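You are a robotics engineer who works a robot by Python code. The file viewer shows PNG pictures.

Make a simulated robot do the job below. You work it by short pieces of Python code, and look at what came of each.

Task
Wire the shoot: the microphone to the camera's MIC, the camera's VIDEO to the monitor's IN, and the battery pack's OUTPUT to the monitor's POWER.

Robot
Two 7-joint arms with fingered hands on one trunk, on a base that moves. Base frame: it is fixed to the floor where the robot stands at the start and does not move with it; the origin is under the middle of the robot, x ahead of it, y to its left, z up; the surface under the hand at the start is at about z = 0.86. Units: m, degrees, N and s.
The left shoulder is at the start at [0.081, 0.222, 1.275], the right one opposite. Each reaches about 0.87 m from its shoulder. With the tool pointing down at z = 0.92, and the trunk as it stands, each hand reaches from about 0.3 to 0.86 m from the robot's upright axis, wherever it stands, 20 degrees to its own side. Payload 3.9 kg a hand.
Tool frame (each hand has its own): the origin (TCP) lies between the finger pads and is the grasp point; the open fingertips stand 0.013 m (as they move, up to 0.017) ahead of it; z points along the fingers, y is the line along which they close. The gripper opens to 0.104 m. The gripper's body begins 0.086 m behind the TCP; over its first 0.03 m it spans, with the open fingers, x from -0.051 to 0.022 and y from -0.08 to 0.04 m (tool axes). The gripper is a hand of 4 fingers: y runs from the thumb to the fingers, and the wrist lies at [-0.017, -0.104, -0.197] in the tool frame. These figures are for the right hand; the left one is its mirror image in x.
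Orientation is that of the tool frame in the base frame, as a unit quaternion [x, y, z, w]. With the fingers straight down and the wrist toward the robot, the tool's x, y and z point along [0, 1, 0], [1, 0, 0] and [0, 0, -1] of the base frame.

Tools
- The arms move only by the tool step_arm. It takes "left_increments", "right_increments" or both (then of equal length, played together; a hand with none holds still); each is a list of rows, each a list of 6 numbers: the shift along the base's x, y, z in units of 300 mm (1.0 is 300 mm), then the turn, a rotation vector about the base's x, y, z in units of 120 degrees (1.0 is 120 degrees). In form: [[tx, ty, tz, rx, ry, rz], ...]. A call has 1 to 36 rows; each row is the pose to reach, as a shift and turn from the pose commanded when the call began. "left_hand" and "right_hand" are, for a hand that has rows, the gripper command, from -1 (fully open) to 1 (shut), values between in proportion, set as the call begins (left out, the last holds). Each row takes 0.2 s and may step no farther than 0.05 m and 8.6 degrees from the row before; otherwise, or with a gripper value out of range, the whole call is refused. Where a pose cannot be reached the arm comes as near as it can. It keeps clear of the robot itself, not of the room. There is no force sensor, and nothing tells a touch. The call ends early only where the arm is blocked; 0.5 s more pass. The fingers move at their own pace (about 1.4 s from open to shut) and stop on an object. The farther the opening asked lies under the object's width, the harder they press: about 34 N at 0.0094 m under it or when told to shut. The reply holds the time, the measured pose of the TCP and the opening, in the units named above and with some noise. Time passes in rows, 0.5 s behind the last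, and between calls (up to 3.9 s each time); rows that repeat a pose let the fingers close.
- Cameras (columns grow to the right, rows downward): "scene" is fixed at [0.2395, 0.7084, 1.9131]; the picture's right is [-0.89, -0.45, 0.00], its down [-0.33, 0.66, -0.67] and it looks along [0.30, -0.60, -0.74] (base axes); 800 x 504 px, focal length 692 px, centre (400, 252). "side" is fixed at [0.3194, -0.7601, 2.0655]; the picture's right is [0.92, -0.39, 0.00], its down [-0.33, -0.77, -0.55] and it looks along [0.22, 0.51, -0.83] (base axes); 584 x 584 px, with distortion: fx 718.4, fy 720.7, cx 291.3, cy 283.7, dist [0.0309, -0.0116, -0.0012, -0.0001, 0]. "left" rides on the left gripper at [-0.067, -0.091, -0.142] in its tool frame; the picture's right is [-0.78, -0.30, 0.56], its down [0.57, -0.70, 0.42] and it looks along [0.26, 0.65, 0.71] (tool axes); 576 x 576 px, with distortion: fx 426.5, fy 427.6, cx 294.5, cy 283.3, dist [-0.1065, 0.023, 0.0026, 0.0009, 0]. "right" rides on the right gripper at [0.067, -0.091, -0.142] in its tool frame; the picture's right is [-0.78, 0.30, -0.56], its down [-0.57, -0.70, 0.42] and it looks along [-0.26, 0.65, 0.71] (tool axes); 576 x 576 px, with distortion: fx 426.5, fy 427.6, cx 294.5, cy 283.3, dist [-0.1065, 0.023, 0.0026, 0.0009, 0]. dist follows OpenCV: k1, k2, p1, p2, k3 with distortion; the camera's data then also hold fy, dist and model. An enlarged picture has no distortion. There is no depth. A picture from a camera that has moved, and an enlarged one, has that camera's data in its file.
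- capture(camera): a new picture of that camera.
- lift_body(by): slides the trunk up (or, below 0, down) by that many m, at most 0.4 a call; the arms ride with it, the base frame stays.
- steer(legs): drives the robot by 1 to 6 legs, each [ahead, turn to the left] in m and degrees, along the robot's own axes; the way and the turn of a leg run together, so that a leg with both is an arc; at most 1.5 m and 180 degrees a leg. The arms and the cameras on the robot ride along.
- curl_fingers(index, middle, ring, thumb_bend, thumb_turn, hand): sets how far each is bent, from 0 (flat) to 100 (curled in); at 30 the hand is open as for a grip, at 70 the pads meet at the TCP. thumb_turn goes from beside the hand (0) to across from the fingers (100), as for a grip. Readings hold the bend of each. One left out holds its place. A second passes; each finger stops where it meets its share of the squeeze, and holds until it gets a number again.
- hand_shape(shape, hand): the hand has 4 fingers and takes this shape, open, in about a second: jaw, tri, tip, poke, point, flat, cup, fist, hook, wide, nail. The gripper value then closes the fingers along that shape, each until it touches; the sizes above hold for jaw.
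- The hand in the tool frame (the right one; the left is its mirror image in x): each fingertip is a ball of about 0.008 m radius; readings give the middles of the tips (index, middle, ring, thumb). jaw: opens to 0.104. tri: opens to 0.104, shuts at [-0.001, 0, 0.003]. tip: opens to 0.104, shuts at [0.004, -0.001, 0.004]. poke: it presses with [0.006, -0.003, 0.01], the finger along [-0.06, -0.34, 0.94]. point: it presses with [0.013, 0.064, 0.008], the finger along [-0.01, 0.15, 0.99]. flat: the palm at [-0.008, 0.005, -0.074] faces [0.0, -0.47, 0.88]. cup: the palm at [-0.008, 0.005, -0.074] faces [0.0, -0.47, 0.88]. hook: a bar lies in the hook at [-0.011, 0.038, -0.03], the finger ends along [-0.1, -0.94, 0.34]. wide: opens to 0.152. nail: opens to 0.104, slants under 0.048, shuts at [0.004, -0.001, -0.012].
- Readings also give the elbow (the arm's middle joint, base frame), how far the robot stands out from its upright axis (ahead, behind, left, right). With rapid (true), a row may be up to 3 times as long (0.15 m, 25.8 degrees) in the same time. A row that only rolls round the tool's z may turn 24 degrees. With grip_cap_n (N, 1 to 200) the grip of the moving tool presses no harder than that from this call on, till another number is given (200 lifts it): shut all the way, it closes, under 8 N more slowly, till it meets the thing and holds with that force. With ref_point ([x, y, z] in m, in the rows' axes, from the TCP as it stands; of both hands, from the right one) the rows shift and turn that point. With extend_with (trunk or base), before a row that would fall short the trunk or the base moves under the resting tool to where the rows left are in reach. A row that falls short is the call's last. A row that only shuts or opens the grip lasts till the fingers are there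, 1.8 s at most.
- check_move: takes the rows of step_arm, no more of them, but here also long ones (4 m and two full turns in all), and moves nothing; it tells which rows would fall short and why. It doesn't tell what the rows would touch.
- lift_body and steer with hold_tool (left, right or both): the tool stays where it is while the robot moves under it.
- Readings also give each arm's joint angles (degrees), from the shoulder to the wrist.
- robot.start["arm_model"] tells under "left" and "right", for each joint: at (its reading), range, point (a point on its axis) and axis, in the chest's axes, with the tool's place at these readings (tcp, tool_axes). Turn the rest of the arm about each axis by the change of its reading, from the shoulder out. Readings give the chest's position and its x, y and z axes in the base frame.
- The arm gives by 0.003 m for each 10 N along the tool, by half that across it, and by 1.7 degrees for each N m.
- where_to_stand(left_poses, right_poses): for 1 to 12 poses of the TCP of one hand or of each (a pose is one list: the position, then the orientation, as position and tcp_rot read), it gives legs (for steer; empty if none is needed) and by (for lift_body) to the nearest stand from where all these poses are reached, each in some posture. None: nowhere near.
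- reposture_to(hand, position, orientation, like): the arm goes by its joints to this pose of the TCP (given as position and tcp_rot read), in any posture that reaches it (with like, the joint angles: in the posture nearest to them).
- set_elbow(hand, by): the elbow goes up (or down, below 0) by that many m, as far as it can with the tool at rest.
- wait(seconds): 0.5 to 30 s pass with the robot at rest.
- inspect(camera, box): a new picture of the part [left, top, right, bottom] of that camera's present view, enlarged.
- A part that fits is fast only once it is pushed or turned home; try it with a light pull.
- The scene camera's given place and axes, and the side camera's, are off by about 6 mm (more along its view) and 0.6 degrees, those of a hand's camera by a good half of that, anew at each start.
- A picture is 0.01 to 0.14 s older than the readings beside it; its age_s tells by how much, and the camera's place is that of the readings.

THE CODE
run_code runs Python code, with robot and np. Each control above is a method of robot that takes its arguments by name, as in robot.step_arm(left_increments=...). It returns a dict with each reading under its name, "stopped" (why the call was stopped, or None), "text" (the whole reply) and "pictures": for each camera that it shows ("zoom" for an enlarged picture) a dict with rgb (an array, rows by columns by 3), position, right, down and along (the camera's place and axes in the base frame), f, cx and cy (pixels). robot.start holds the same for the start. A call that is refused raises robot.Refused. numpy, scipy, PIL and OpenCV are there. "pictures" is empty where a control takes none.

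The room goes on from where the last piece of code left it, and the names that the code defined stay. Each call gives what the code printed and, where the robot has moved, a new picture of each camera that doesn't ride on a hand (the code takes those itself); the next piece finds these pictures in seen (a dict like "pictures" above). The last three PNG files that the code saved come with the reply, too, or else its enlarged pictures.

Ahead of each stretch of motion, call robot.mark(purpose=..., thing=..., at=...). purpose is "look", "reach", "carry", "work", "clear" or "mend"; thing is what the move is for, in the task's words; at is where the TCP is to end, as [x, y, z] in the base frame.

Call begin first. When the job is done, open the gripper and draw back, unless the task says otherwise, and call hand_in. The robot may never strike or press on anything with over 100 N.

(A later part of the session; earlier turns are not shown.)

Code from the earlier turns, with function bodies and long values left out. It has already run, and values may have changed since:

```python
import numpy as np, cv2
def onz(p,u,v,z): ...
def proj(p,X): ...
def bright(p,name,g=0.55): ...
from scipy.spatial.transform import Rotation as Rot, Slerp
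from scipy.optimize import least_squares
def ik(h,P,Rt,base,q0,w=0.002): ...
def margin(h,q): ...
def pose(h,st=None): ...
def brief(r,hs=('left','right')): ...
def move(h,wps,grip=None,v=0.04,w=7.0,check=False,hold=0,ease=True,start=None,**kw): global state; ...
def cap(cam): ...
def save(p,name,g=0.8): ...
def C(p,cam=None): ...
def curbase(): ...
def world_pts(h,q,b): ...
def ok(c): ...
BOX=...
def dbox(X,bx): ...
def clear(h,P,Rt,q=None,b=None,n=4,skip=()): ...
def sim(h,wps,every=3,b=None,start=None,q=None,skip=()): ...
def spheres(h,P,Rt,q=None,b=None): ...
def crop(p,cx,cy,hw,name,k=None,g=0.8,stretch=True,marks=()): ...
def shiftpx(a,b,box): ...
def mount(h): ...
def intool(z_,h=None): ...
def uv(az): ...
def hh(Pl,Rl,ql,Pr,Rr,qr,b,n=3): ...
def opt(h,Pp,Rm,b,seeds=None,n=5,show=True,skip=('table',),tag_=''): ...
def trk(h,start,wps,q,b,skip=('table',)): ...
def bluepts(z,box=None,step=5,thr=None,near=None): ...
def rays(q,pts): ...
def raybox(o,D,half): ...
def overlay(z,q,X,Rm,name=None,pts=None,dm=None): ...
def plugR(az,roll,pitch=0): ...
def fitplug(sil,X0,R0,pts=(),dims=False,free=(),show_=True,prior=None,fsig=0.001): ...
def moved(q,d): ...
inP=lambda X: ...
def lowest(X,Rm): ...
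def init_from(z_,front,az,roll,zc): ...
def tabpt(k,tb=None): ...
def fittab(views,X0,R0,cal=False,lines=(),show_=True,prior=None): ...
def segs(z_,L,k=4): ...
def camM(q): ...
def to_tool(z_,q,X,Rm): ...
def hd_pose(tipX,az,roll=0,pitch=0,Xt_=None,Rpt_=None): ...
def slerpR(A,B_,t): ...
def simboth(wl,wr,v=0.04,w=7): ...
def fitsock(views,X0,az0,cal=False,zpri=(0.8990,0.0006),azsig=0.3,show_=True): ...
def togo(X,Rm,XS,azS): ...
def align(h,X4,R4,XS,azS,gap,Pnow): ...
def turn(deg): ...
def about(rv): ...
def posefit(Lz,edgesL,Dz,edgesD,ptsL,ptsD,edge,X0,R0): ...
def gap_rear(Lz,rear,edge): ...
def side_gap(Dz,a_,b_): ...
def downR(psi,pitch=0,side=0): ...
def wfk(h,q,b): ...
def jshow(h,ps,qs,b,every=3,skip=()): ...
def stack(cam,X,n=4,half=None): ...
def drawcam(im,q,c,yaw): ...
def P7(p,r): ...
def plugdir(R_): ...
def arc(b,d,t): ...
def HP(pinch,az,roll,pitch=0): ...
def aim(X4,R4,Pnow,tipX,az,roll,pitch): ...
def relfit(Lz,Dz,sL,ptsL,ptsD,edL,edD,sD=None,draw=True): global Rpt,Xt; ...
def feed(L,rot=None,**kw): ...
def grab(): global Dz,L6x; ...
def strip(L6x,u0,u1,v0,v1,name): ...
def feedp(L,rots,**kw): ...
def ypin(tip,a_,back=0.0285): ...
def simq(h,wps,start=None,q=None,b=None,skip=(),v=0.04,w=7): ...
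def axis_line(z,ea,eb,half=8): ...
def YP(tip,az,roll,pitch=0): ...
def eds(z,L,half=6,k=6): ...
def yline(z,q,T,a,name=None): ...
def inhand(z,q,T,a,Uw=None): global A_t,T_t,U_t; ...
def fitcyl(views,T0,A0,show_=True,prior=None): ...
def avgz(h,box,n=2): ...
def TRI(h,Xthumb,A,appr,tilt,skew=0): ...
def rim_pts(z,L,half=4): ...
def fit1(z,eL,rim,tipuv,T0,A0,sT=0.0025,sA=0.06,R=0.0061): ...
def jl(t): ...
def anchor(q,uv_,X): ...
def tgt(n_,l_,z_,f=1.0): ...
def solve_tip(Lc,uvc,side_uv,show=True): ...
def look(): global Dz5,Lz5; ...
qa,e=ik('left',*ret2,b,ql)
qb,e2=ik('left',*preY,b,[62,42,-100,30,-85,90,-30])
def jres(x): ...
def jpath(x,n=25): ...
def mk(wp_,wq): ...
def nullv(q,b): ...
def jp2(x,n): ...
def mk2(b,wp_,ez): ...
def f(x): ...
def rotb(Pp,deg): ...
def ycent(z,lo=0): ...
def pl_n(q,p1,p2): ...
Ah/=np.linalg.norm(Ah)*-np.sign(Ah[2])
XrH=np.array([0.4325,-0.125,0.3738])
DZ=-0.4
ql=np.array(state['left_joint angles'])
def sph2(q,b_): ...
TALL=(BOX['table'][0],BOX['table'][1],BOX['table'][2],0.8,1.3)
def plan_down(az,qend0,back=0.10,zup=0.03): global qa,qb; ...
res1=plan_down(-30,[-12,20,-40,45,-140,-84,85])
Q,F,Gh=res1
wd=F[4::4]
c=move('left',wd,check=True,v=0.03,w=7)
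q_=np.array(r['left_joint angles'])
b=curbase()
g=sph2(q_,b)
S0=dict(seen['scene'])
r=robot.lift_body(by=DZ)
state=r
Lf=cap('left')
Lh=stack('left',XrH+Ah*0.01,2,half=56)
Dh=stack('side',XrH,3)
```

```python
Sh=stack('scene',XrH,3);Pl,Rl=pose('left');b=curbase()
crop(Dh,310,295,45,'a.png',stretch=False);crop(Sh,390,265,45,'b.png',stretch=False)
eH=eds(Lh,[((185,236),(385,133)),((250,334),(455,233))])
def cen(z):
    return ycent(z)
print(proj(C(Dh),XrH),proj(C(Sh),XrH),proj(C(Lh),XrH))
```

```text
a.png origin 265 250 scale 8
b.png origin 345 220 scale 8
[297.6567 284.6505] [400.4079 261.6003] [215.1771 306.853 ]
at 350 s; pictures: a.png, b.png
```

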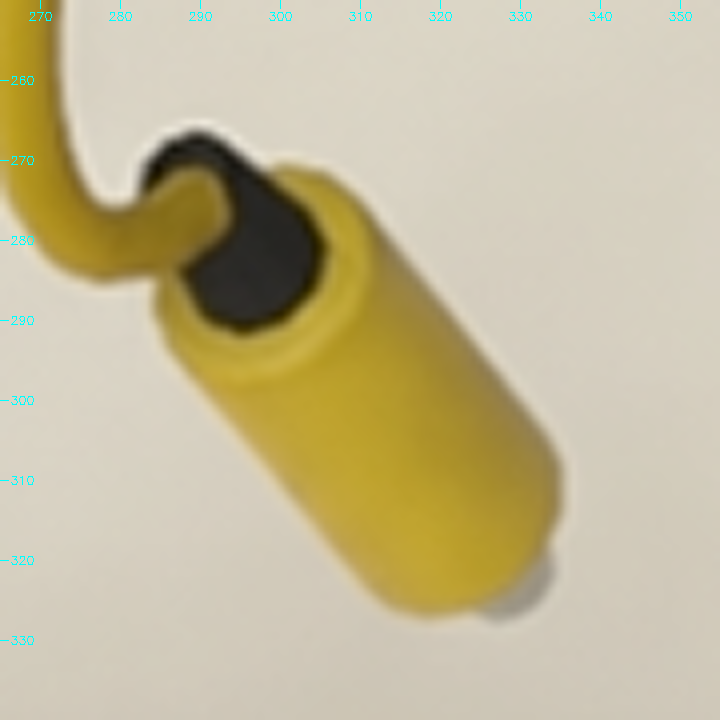

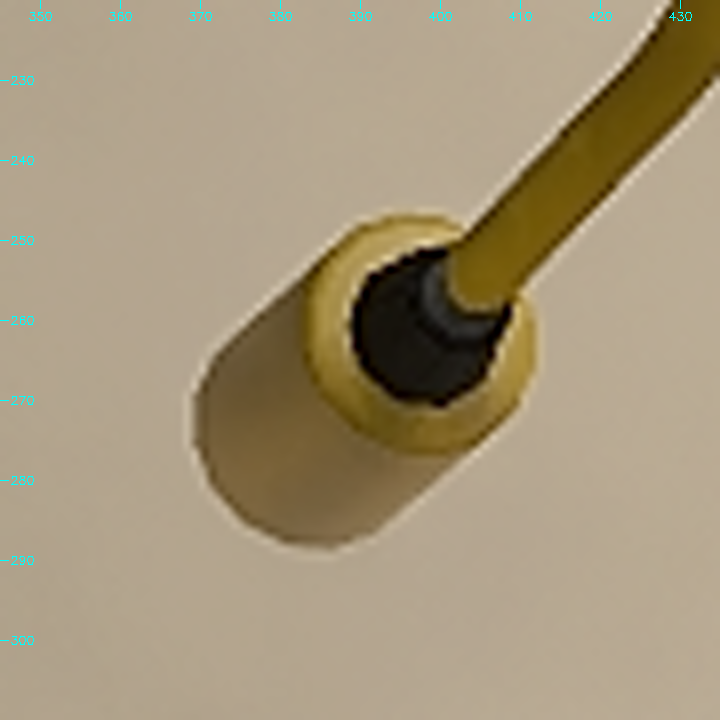

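```python
V=[(C(Lh),eH,0.8e-4,(512,140),2,0.0008),(C(Dh),eds(Dh,[((313,279),(331,301)),((290,298),(308,320))],half=3,k=5),2e-4,None,1,0.001),(C(Sh),eds(Sh,[((383,255),(374,263)),((405,275),(395,284))],half=3,k=3),2e-4,None,1,0.001)]
Th,Ah,shH=fitcyl(V,XrH+Ah*0.0383,Ah);XrH=Th-Ah*0.0383;print(XrH,Ah)
Ptrue=C(Lh)['position']+shH[0]-Rl@intool(Lh)['position'];print('reading',Pl,'camera says',Ptrue)
AZH=-32;apH=uv(AZH)-Ah*(uv(AZH)@Ah);apH/=np.linalg.norm(apH);FH=np.c_[Ah,np.cross(apH,Ah),apH]
Gh=TRI('left',XrH+Ah*0.0078+apH*0.0003,Ah,uv(AZH),11,2)
fc=np.array([[-0.0075,0.0125,0.0044],[0.011,0.0105,0.0046],[0.0003,-0.0135,0.003]]);print(np.round((Gh[0]+fc@Gh[1].T-XrH)@FH*1e3,1))
preH=(Gh[0]-apH*0.025,Gh[1]);st=((Pl+Ptrue)/2,Rl)
w=[((st[0]+preH[0])/2+[0,0,-0.004],slerpR(Rl,Gh[1],0.6)),preH]
qg=sim('left',w+[Gh],2,start=st);print({k:np.round(v[0],3).tolist() for k,v in spheres('left',*Gh,qg,b).items() if k in('hcam','j6','wrist','elbow')})
c=move('left',w+[Gh],check=True,start=st,v=0.02)
```

```text
tip [ 0.4412 -0.1358  0.3399] az -43.5 pitch -70.9 rms 0.5 shifts [[0.3, 0.2, 0.0], [-0.8, -0.2, -0.1], [0.3, -0.1, 0.1]] radii [6.11 6.04 6.09]
[ 0.4321 -0.1272  0.3761] [ 0.2373 -0.2249 -0.945 ]
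reading [ 0.3408 -0.0783  0.3994] camera says [ 0.3405 -0.0781  0.3997]
[[ 14.9 -13.3  -0.2]
 [ -3.2 -10.6   3.6]
 [  7.9  13.   -0.2]]
0 [ -18   25  -55   51 -139  -87   75] 0.0 elb [0.33 0.21 0.68] [(0.087, 'elbow', 'table'), (0.187, 'fore0.25', 'table'), (0.266, 'fore0.50', 'table')]
2 [ -12   23  -53   41 -138  -85   83] 0.0 elb [0.34 0.17 0.67] [(0.089, 'elbow', 'table'), (0.189, 'fore0.25', 'table'), (0.269, 'fore0.50', 'table')]
4 [ -10   26  -52   44 -137  -82   84] 0.0 elb [0.36 0.17 0.67] [(0.077, 'elbow', 'table'), (0.178, 'fore0.25', 'table'), (0.258, 'fore0.50', 'table')]
{'wrist': [0.319, 0.064, 0.348], 'hcam': [0.358, 0.015, 0.273], 'elbow': [0.36, 0.17, 0.673], 'j6': [0.383, 0.088, 0.341]}
7 rows: every row is in reach
left fingertips at the last pose, as now bent (base frame): [[0.423, -0.151, 0.363], [0.422, -0.147, 0.382], [0.388, -0.088, 0.39], [0.448, -0.106, 0.366]]
at 350 s; pictures: scene, side
```

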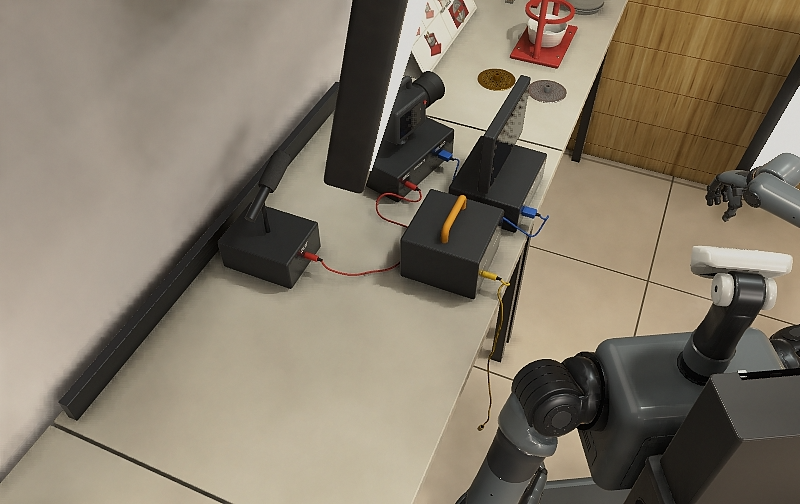

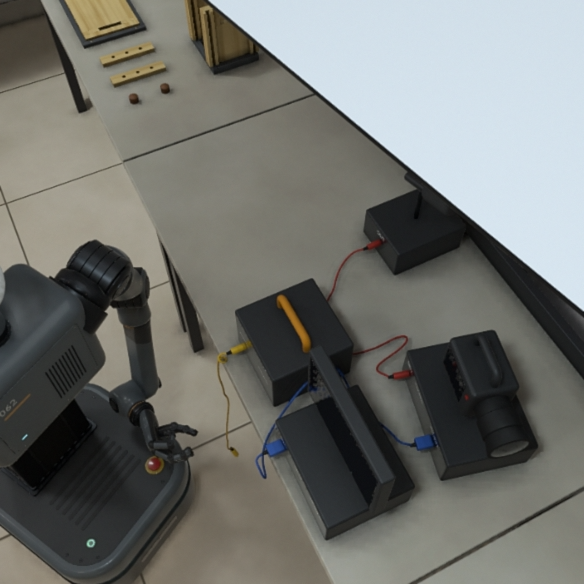

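```python
Gh=TRI('left',XrH+Ah*0.0078-apH*0.0004,Ah,uv(AZH),10,2);preH=(Gh[0]-apH*0.03,Gh[1])
w=[((st[0]+preH[0])/2+[0,0,-0.002],slerpR(Rl,Gh[1],0.6)),preH,Gh]
c=move('left',w,check=True,start=st,v=0.018);assert ok(c)
r=move('left',w,start=st,v=0.018);print(Gh[0],r['left_fingertips'])
Lz=avgz('left',[256,285,400,429]);bright(Lz,'a.png',0.7);Dz2=stack('side',XrH,3);Pl,Rl=pose('left');ft=np.array(state['left_fingertips']);W_=Pl+ft[[0,1,3]]@Rl.T
crop(Dz2,300,290,80,'b.png',marks=[proj(moved(C(Dz2),shH[1]),x) for x in W_]);print(np.round((W_-XrH)@FH*1e3,1),proj(C(Lz),Th))
```

```text
8 rows: every row is in reach
left fingertips at the last pose, as now bent (base frame): [[0.423, -0.15, 0.362], [0.421, -0.147, 0.382], [0.387, -0.088, 0.389], [0.447, -0.106, 0.366]]
t 352.1 stopped None base [0.0649, 0.0239, -57.2] chest z 0.9421
  left [0.4314, -0.1268, 0.3677] [0.634, -0.141, 0.72, 0.244] open 0.0332 q [-8.8, 25.4, -53.0, 41.2, -136.2, -84.0, 84.7] elbow [0.3571, 0.1611, 0.6704]
[ 0.4304 -0.1274  0.3681] [[-0.0084, 0.0234, 0.0035], [0.0107, 0.0246, 0.0043], [0.0299, -0.0072, -0.0539], [0.0007, -0.0259, 0.0028]]
b.png origin 220 210 scale 4
[[ 15.7 -23.1  -1.2]
 [ -3.  -23.6   2.8]
 [  8.4  26.5  -0.8]] [432.3646 187.6794]
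at 352 s; pictures: scene, side, a.png, b.png
```

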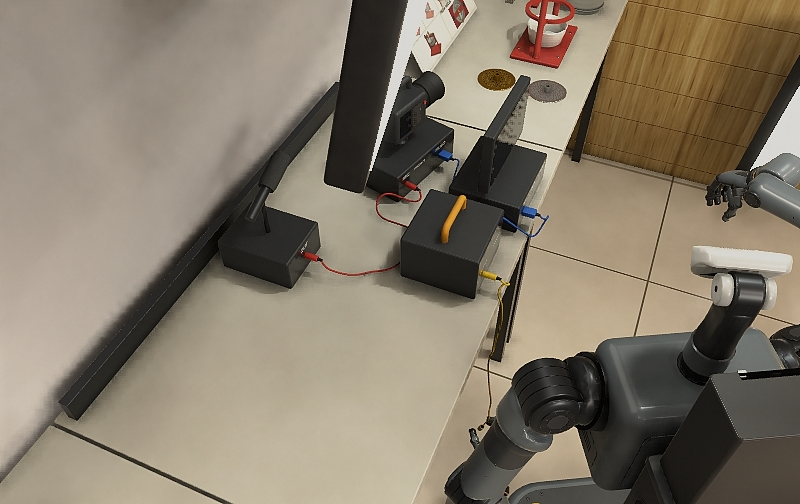

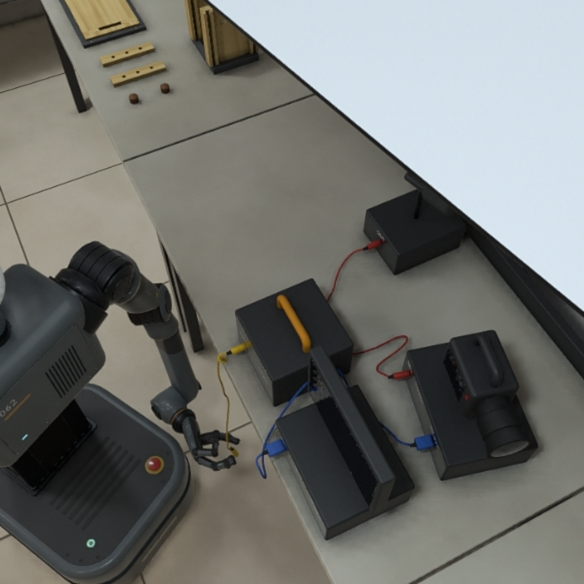

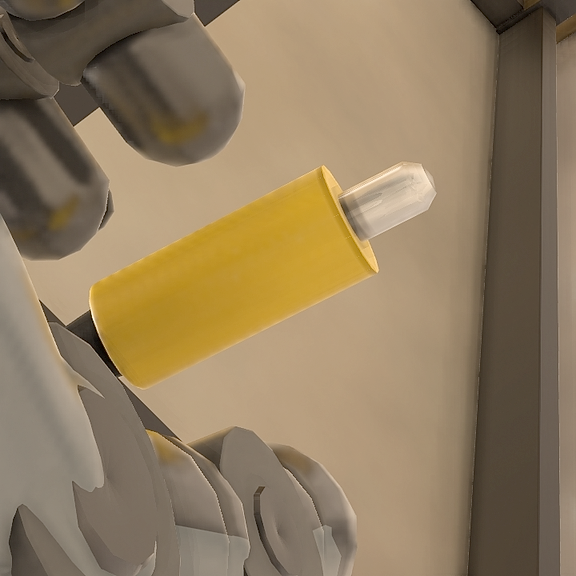

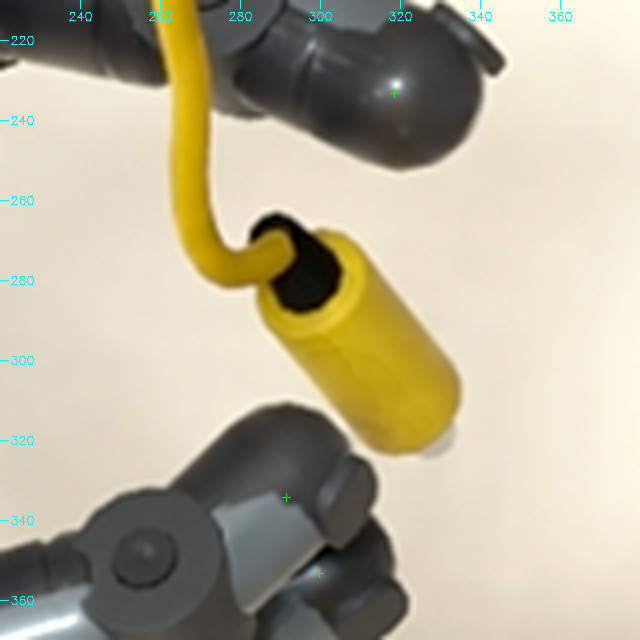

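```python
Lz_b=avgz('left',[256,285,400,429]);Dz3=stack('side',XrH,3);print('swing px',ycent(Dz2),ycent(Dz3),shiftpx(Lz,Lz_b,(240,150,460,350))[0])
qd=moved(C(Dz3),shH[1]);ql_=C(Lz_b);Pcam=ql_['position']-Rl@intool(Lz_b)['position']
eA=eds(Lz_b,[((110,272),(310,171)),((165,379),(365,279))]);eB=eds(Dz3,[((313,276),(331,298)),((290,295),(308,317))],half=4,k=5)
o1,D1=rays(ql_,eA);o2,D2=rays(qd,eB);u_,v_=FH[:,1],FH[:,2]
def f(x):
    T=Th+x[:3];a=Ah+u_*x[3]+v_*x[4];a/=np.linalg.norm(a);t=x[5:8]
    n1=np.cross(D1,a);n1/=np.linalg.norm(n1,axis=1)[:,None];n2=np.cross(D2,a);n2/=np.linalg.norm(n2,axis=1)[:,None]
    return np.r_[(np.abs(n1@(o1+t-T))-0.00611)/0.8e-4,(np.abs(n2@(o2-T))-0.00605)/2e-4,(proj(ql_,T-t)-[429,177])/2,(proj(qd,Pcam+t+Rl@ft[3])-[321,232.5])/1.5,(proj(qd,Pcam+t+Rl@ft[1])-[292,331])/1.5,t/0.0015,x[:3]/0.003]
s=least_squares(f,np.zeros(8),x_scale=[1e-3]*3+[.02,.02]+[1e-3]*3,jac='3-point');Tq=Th+s.x[:3];aq=Ah+u_*s.x[3]+v_*s.x[4];aq/=np.linalg.norm(aq);print(s.x*1e3,np.sqrt(np.mean(s.fun**2)))
W_=Pcam+s.x[5:8]+ft[[0,1,3]]@Rl.T;ap_=apH-aq*(apH@aq);ap_/=np.linalg.norm(ap_);print('tips from the rear face (along, across, approach)',np.round((W_-(Tq-aq*0.0383))@np.c_[aq,np.cross(ap_,aq),ap_]*1e3,1))
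```

```text
swing px [313.9434 301.4702] [313.9319 301.4753] (0.5087077622177247, 0.02378055038236937)
[ -1.4837   2.406   -0.7413  60.1488 -99.7566   0.6997   0.0807   0.8096] 1.140125732986577
tips from the rear face (along, across, approach) [[ 14.1 -23.2  -1.2]
 [ -4.9 -22.5   1. ]
 [  9.8  26.8  -1.2]]
at 352 s; pictures: 1432_zoom.png, 1434_zoom.png, 1436_zoom.png
```

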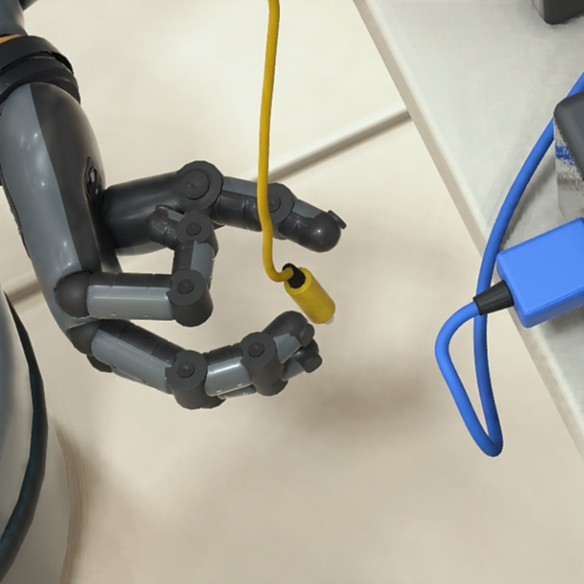

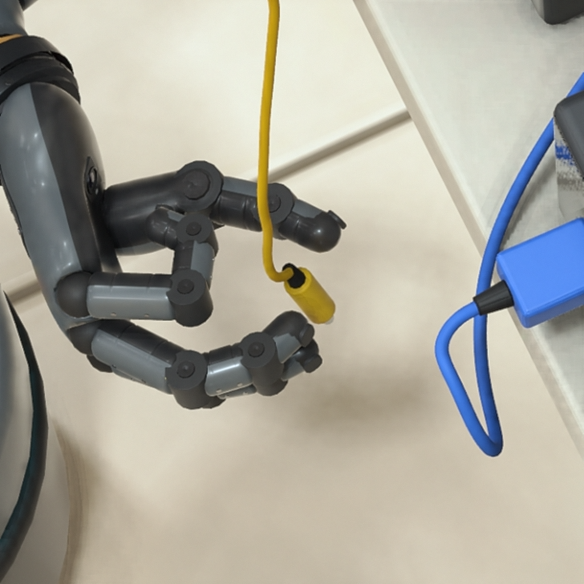

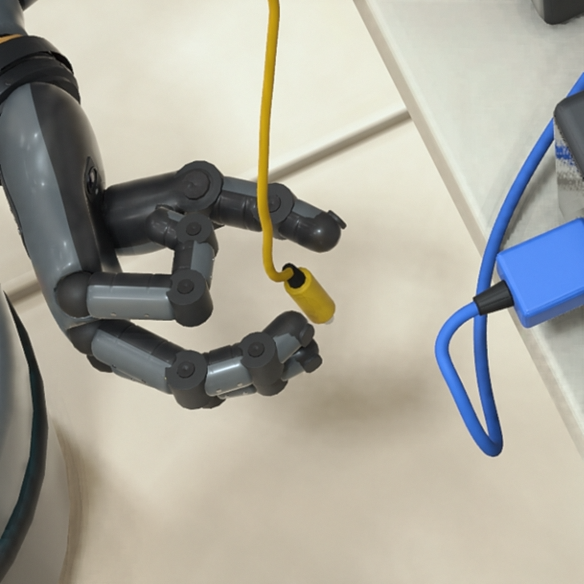

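```python
d_=apH*0.0013-FH[:,1]*0.0014
r=robot.step_arm(left_increments=[[float(x) for x in np.r_[d_/0.3,0,0,0]]]*6,left_hand=1,grip_cap_n=12);state=r;brief(r,('left',));print(r['left_fingertips'])
Lzd=avgz('left',[256,285,400,429],3);bright(Lzd,'a.png',0.7);Dz4=stack('side',XrH,3);Pl,Rl=pose('left');ft=np.array(state['left_fingertips']);W_=Pl+ft[[0,1,3]]@Rl.T
crop(Dz4,300,290,70,'b.png',marks=[proj(moved(C(Dz4),shH[1]),x) for x in W_]);crop(Lzd,380,220,80,'c.png')
```

```text
t 353.8 stopped None base [0.0649, 0.0239, -57.2] chest z 0.9421
  left [0.4309, -0.1283, 0.3684] [0.634, -0.141, 0.72, 0.244] open 0.0065 q [-8.6, 25.3, -53.0, 41.1, -136.2, -83.9, 84.7] elbow [0.3581, 0.1604, 0.672]
[[-0.0082, 0.0099, 0.0025], [0.0105, 0.0059, 0.0021], [0.0295, -0.0078, -0.0554], [-0.0018, -0.0031, 0.0005]]
b.png origin 230 220 scale 5
c.png origin 300 140 scale 4
at 355 s; pictures: scene, side, a.png, b.png, c.png
```

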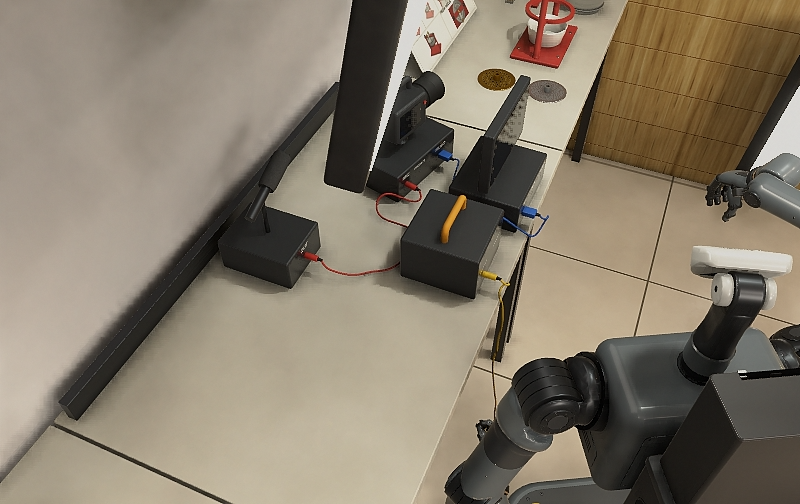

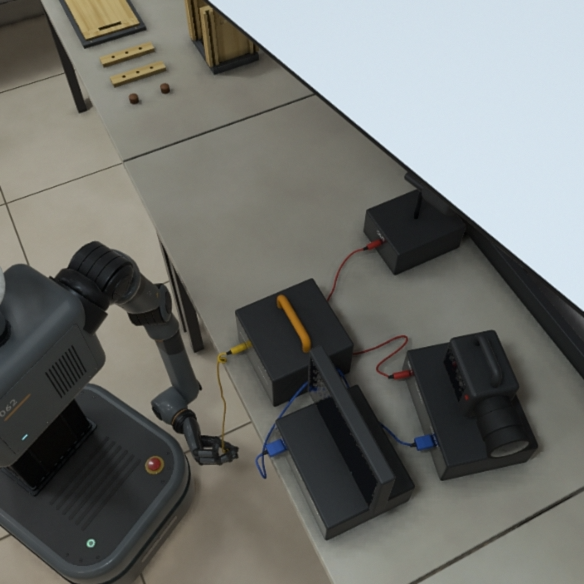

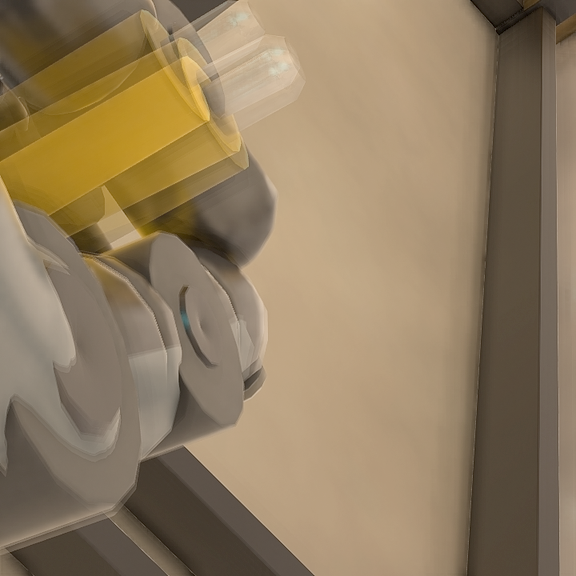

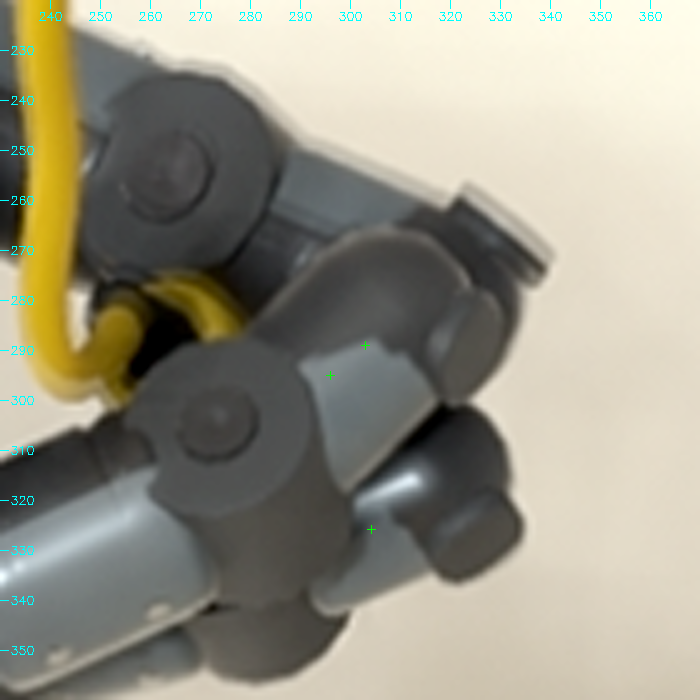

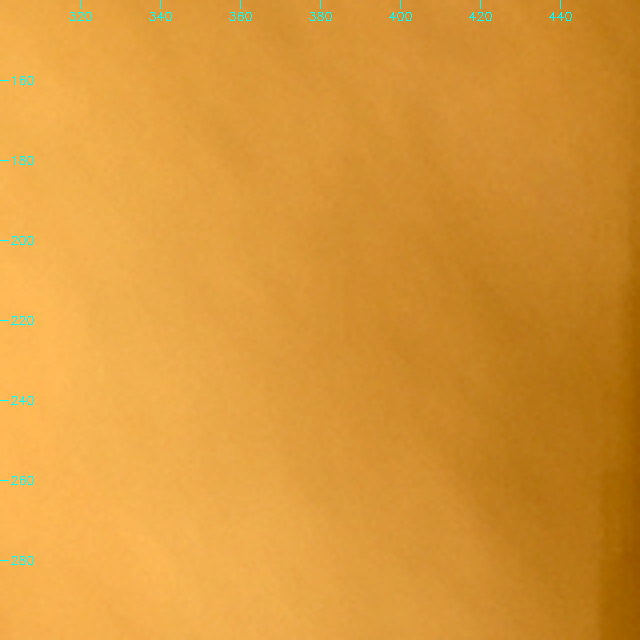

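```python
robot.mark(purpose='mend',thing='yellow power plug hanging on its lead',at=[float(x) for x in Gh[0]-apH*0.002])
r=robot.step_arm(left_increments=[[0]*6],left_hand=0.45);state=r;brief(r,('left',));print(r['left_fingertips'])
r=robot.wait(seconds=10);state=r
Lz=avgz('left',[256,285,400,429]);bright(Lz,'a.png',0.7);Dz2=stack('side',XrH,3);Pl,Rl=pose('left');ft=np.array(state['left_fingertips']);W_=Pl+ft[[0,1,3]]@Rl.T
crop(Dz2,300,290,80,'b.png',marks=[proj(moved(C(Dz2),shH[1]),x) for x in W_]);print(np.round((W_-XrH)@FH*1e3,1),proj(C(Lz),Th))
```

```text
t 356.3 stopped None base [0.0649, 0.0239, -57.2] chest z 0.9421
  left [0.431, -0.1283, 0.3684] [0.634, -0.141, 0.72, 0.244] open 0.0268 q [-8.6, 25.3, -53.0, 41.1, -136.2, -83.9, 84.7] elbow [0.3581, 0.1604, 0.672]
[[-0.0093, 0.021, 0.003], [0.0113, 0.0228, 0.0045], [0.03, -0.0077, -0.0537], [-0.0001, -0.0228, 0.003]]
b.png origin 220 210 scale 4
[[ 16.1 -22.3  -1.2]
 [ -4.  -23.3   3.7]
 [  8.7  21.8  -0. ]] [414.1526 187.0014]
at 366 s; pictures: scene, side, a.png, b.png
```

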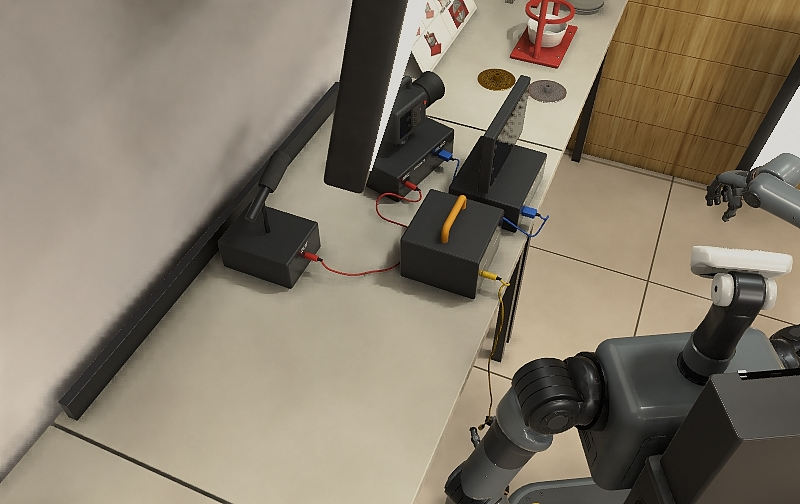

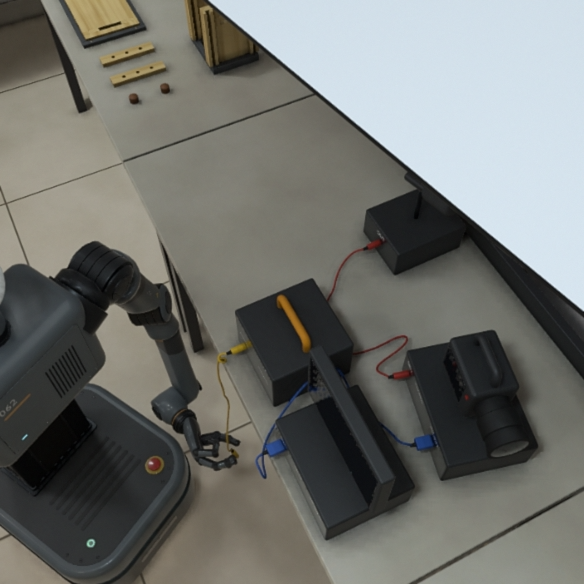

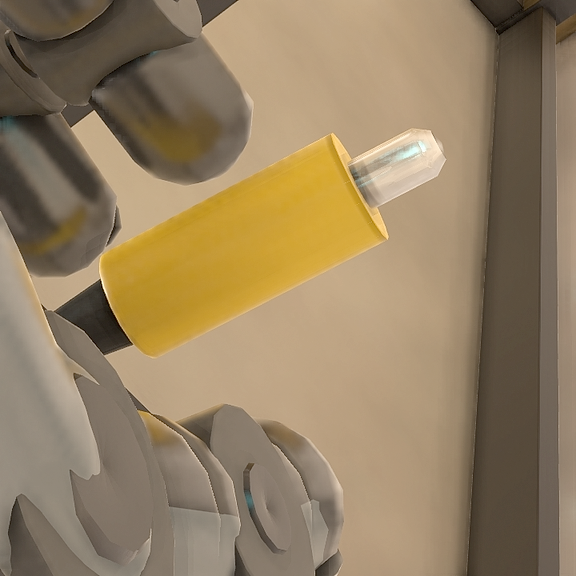

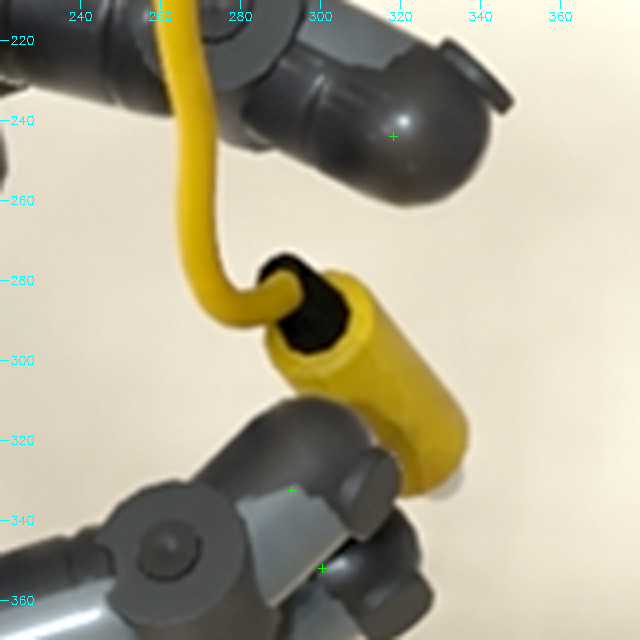

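```python
r=robot.wait(seconds=22);state=r
Lz=avgz('left',[256,285,400,429]);bright(Lz,'a.png',0.7);Dz2=stack('side',XrH,5)
crop(Dz2,305,295,72,'b.png',g=0.7);print(ycent(Dz2),state['left_fingertips'])
```

```text
b.png origin 233 223 scale 5
[318.3672 309.0024] [[-0.0093, 0.021, 0.003], [0.0113, 0.0228, 0.0045], [0.03, -0.0077, -0.0537], [-0.0001, -0.0228, 0.003]]
at 388 s; pictures: scene, side, a.png, b.png
```

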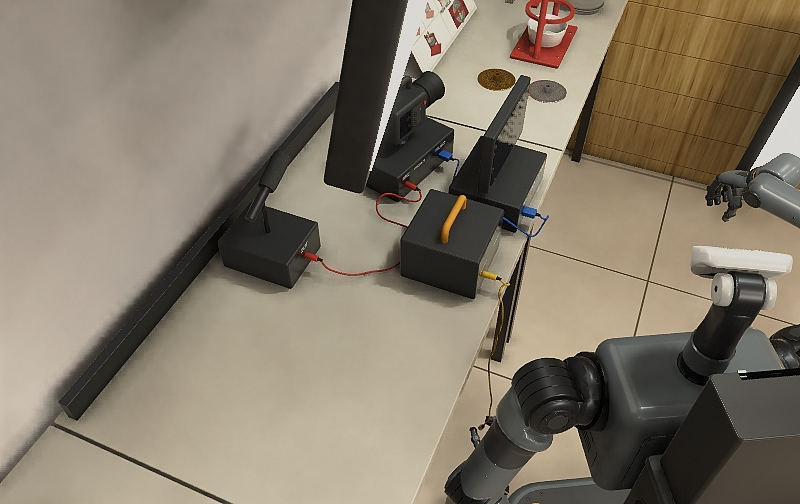

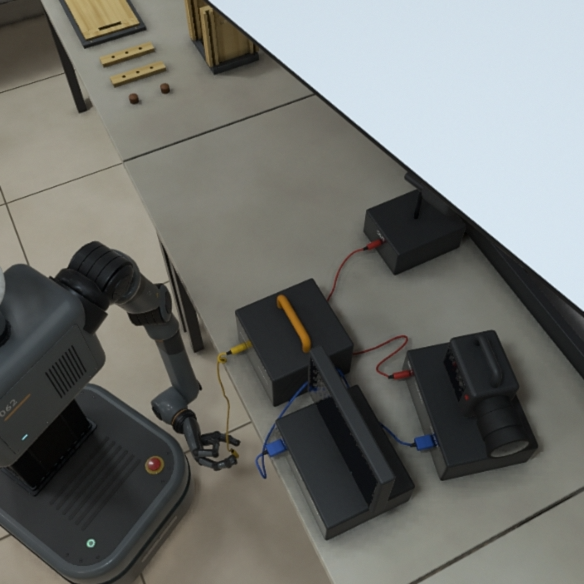

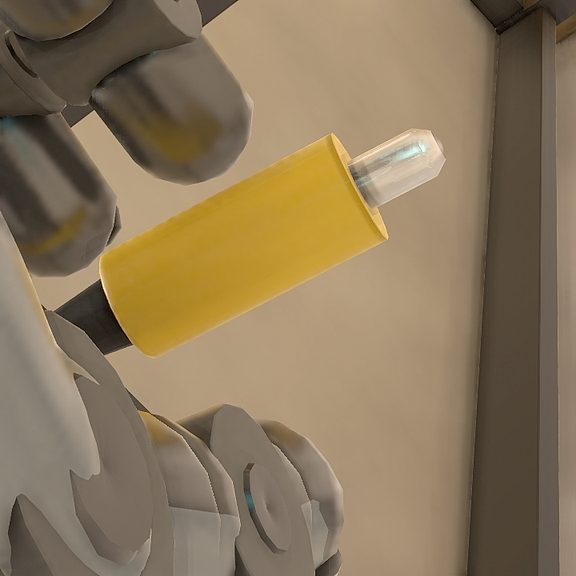

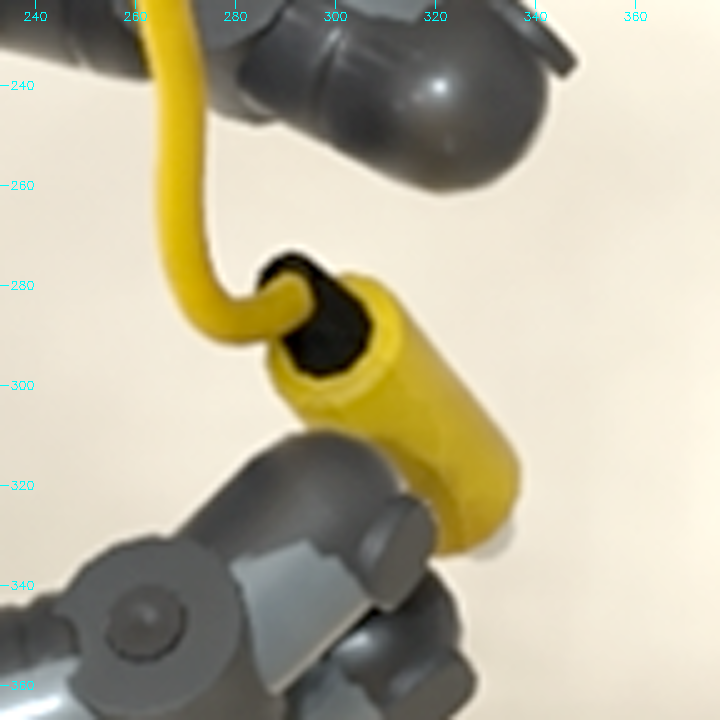

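```python
Pl,Rl=pose('left');ft=np.array(state['left_fingertips'])
def relfit(Lz,Dz,edges,tipuv,rearuv,frontuv,thuv,miuv):
    qd=moved(C(Dz),shH[1]);ql_=C(Lz);Pcam=ql_['position']-Rl@intool(Lz)['position'];o1,D1=rays(ql_,eds(Lz,edges));u_,v_=FH[:,1],FH[:,2]
    def f(x):
        T=Th+x[:3];a=Ah+u_*x[3]+v_*x[4];a/=np.linalg.norm(a);t=x[5:8];k=x[8:11]
        n1=np.cross(D1,a);n1/=np.linalg.norm(n1,axis=1)[:,None]
        return np.r_[(np.abs(n1@(o1+t-T))-0.00611)/1e-4,(proj(ql_,T-t)-tipuv)/2,(proj(qd,T-a*0.0383)-rearuv)/0.7,(proj(qd,T-a*0.0095)-frontuv)/0.7,(proj(qd,Pcam+t+k+Rl@ft[3])-thuv)/1.0,(proj(qd,Pcam+t+k+Rl@ft[1])-miuv)/1.2,t/0.002,k/0.0008,x[:3]/0.01,x[3:5]/0.05]
    s=least_squares(f,np.zeros(11),x_scale=[1e-3]*3+[.02,.02]+[1e-3]*6,jac='3-point');Tq=Th+s.x[:3];aq=Ah+u_*s.x[3]+v_*s.x[4];aq/=np.linalg.norm(aq);print(np.round(s.x*1e3,1),'rms',np.sqrt(np.mean(s.fun**2)).round(2))
    Ph=Pcam+s.x[5:8]+s.x[8:11];W_=Ph+ft[[0,1,3]]@Rl.T;ap_=apH-aq*(apH@aq);ap_/=np.linalg.norm(ap_);Fq=np.c_[aq,np.cross(ap_,aq),ap_]
    print('tips from the rear face (along, across, approach)',np.round((W_-(Tq-aq*0.0383))@Fq*1e3,1));At=Rl.T@aq;print('skew %.1f tilt %.1f'%(np.degrees(np.arctan2(-At[1],-At[0])),np.degrees(np.arcsin(At[2]))))
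    return Tq,aq,Ph,Fq
Tq,aq,Ph,Fq=relfit(Lz,Dz2,[((120,240),(320,138)),((175,346),(375,245))],(438,144),(299.7,291),(322.8,320),(322.3,241.5),(296.5,329.3))
```

```text
[ -1.7   0.1  -4.3  24.8 -45.5   0.1   1.1   0.5   0.7  -0.5  -0.2] rms 0.6
tips from the rear face (along, across, approach) [[ 13.9 -19.    0.8]
 [ -6.4 -19.5   4.9]
 [  7.5  25.3   1.7]]
skew 3.6 tilt 7.1
at 388 s; pictures: none, as the robot has not moved
```

```python
Xr2=Tq-aq*0.0383;Gh2=TRI('left',Xr2+aq*0.008-Fq[:,2]*0.0020,aq,Fq[:,2],5.5,3)
print('closed',np.round((Gh2[0]+fc@Gh2[1].T-Xr2)@Fq*1e3,1).tolist(),'open',np.round((Gh2[0]+ft[[0,1,3]]@Gh2[1].T-Xr2)@Fq*1e3,1).tolist(),'move',(Gh2[0]-Ph)@Fq*1e3)
c=move('left',[Gh2],check=True,start=(Ph,Rl));assert ok(c)
r=move('left',[Gh2],start=(Ph,Rl),v=0.003,w=2)
Lz=avgz('left',[256,285,400,429]);bright(Lz,'a.png',0.7);Dz2=stack('side',XrH,5)
crop(Dz2,305,295,72,'b.png',g=0.7)
```

```text
closed [[14.9, -13.4, -1.8], [-3.4, -10.4, 0.2], [8.3, 13.0, -2.5]] open [[16.1, -22.0, -3.3], [-4.4, -22.7, 0.2], [9.2, 22.3, -2.6]] move [ 1.9886 -3.0723 -4.3683]
1 rows: every row is in reach
left fingertips at the last pose, as now bent (base frame): [[0.419, -0.151, 0.36], [0.417, -0.148, 0.379], [0.382, -0.091, 0.385], [0.441, -0.111, 0.364]]
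t 389.4 stopped None base [0.0649, 0.0239, -57.2] chest z 0.9421
  left [0.4265, -0.1287, 0.3661] [0.627, -0.141, 0.727, 0.241] open 0.0268 q [-7.9, 23.3, -52.8, 37.9, -136.8, -85.6, 84.1] elbow [0.3537, 0.1525, 0.6673]
b.png origin 233 223 scale 5
at 389 s; pictures: scene, side, a.png, b.png
```

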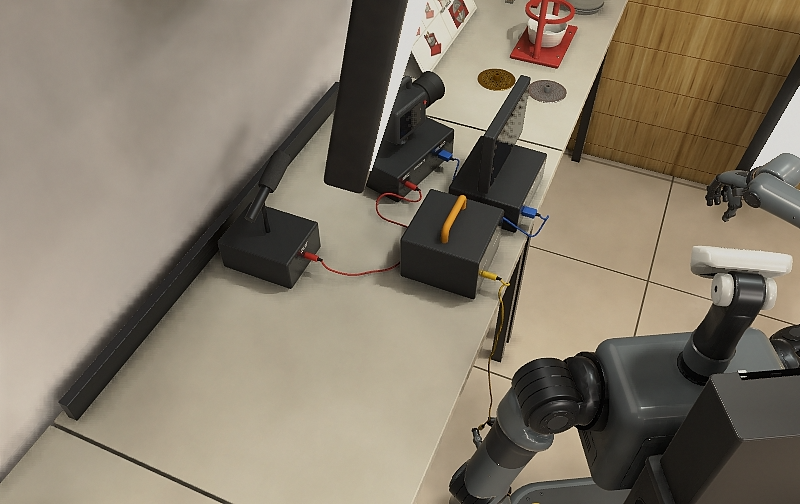

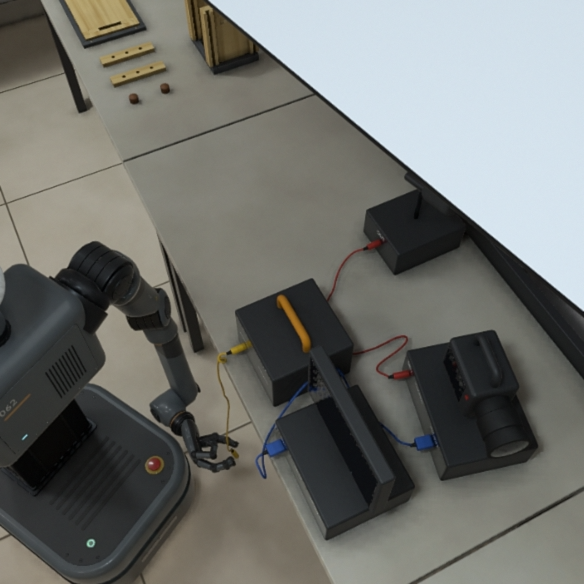

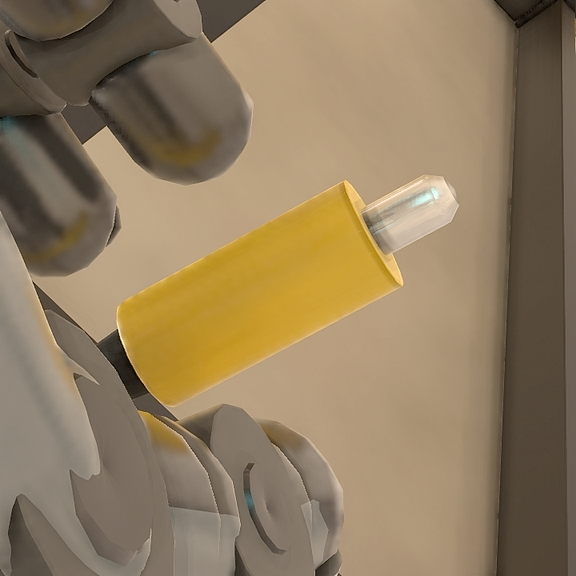

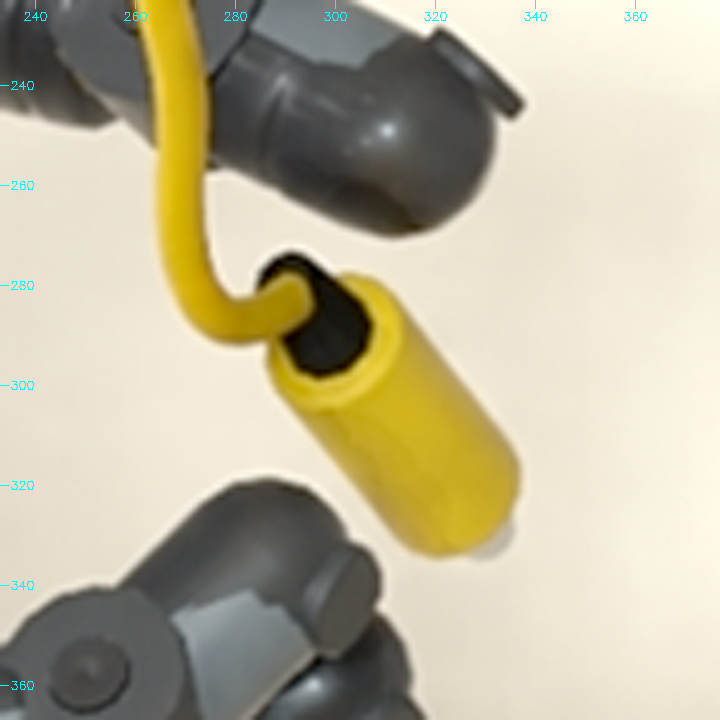

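```python
Pl,Rl=pose('left');ft=np.array(state['left_fingertips'])
Tq,aq,Ph,Fq=relfit(Lz,Dz2,[((135,288),(335,186)),((192,395),(392,293))],(451,191),(299.7,291),(322.8,320),(311.8,250.3),(285.5,338.8))
dep=((Ph+fc@Rl.T-(Tq-aq*0.0383))@Fq*1e3);print(dep.round(1))
if -3.0<dep[0,2]<-0.8 and abs(dep[0,1]+dep[2,1])<3.5:
    r=robot.step_arm(left_increments=[[0]*6],left_hand=1,grip_cap_n=6);state=r;brief(r,('left',));print(r['left_fingertips'])
    Lzd=avgz('left',[256,285,400,429],2);bright(Lzd,'a.png',0.7);Dz4=stack('side',XrH,3);crop(Dz4,305,295,72,'b.png',g=0.7)
```

```text
[ -1.7   0.4  -5.1  20.1 -42.    1.    0.9   0.5   0.    0.4   0.1] rms 0.54
tips from the rear face (along, across, approach) [[ 15.8 -22.4  -3.1]
 [ -4.5 -23.2   0.6]
 [  8.8  21.8  -2.5]]
skew 2.7 tilt 6.2
[[ 14.6 -13.8  -1.6]
 [ -3.7 -10.9   0.6]
 [  7.9  12.5  -2.4]]
t 390.7 stopped None base [0.0649, 0.0239, -57.2] chest z 0.9421
  left [0.4267, -0.1288, 0.3662] [0.627, -0.141, 0.727, 0.241] open 0.0056 q [-7.9, 23.3, -52.8, 38.0, -136.8, -85.6, 84.1] elbow [0.3537, 0.1525, 0.6673]
[[-0.0084, 0.0103, 0.0043], [0.0102, 0.0063, 0.0055], [0.03, -0.0077, -0.0537], [-0.0009, -0.017, 0.0042]]
b.png origin 233 223 scale 5
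at 392 s; pictures: scene, side, a.png, b.png
```

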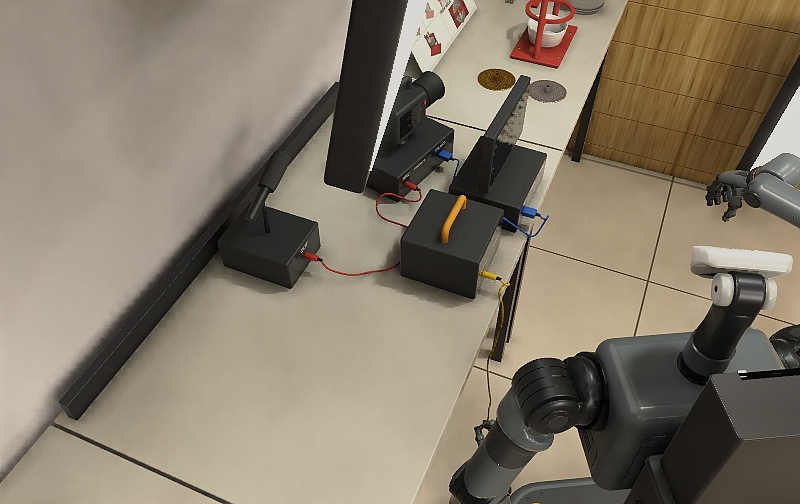

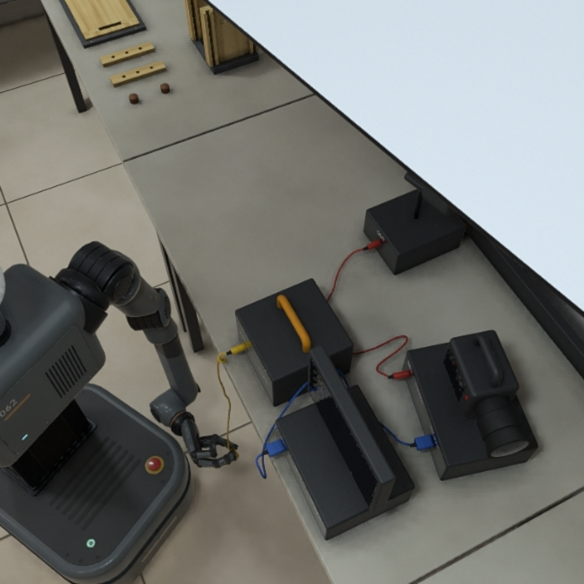

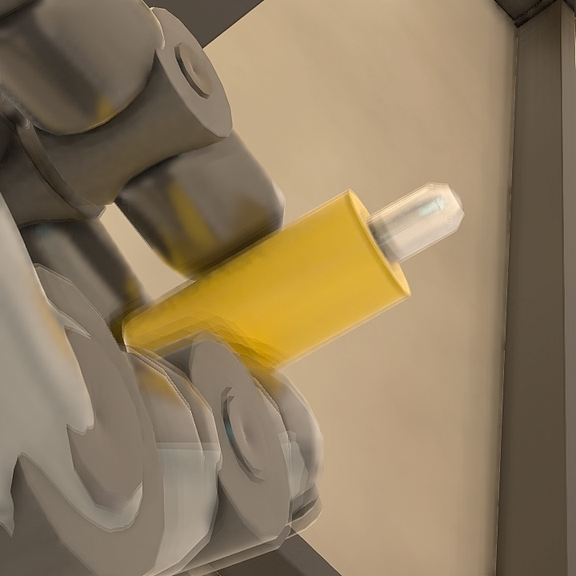

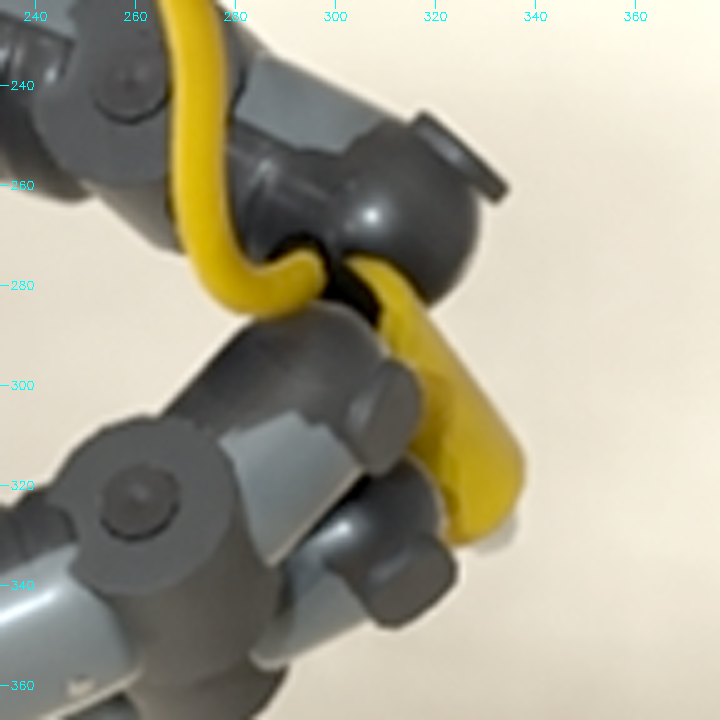

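```python
r=robot.wait(seconds=0.5);state=r;print(r['left_fingertips'],r['left_opening'])
Lzd=avgz('left',[256,285,400,429],3);bright(Lzd,'a.png',0.7);Dz4=stack('side',XrH,4);crop(Dz4,305,295,60,'b.png',g=0.7);crop(Lzd,400,230,80,'c.png')
```

```text
[[-0.0069, 0.0089, 0.0043], [0.0115, 0.0052, 0.0038], [0.0305, -0.0058, -0.063], [0.0002, -0.015, 0.003]] 0.005
b.png origin 245 235 scale 6
c.png origin 320 150 scale 4
at 392 s; pictures: scene, side, a.png, b.png, c.png
```

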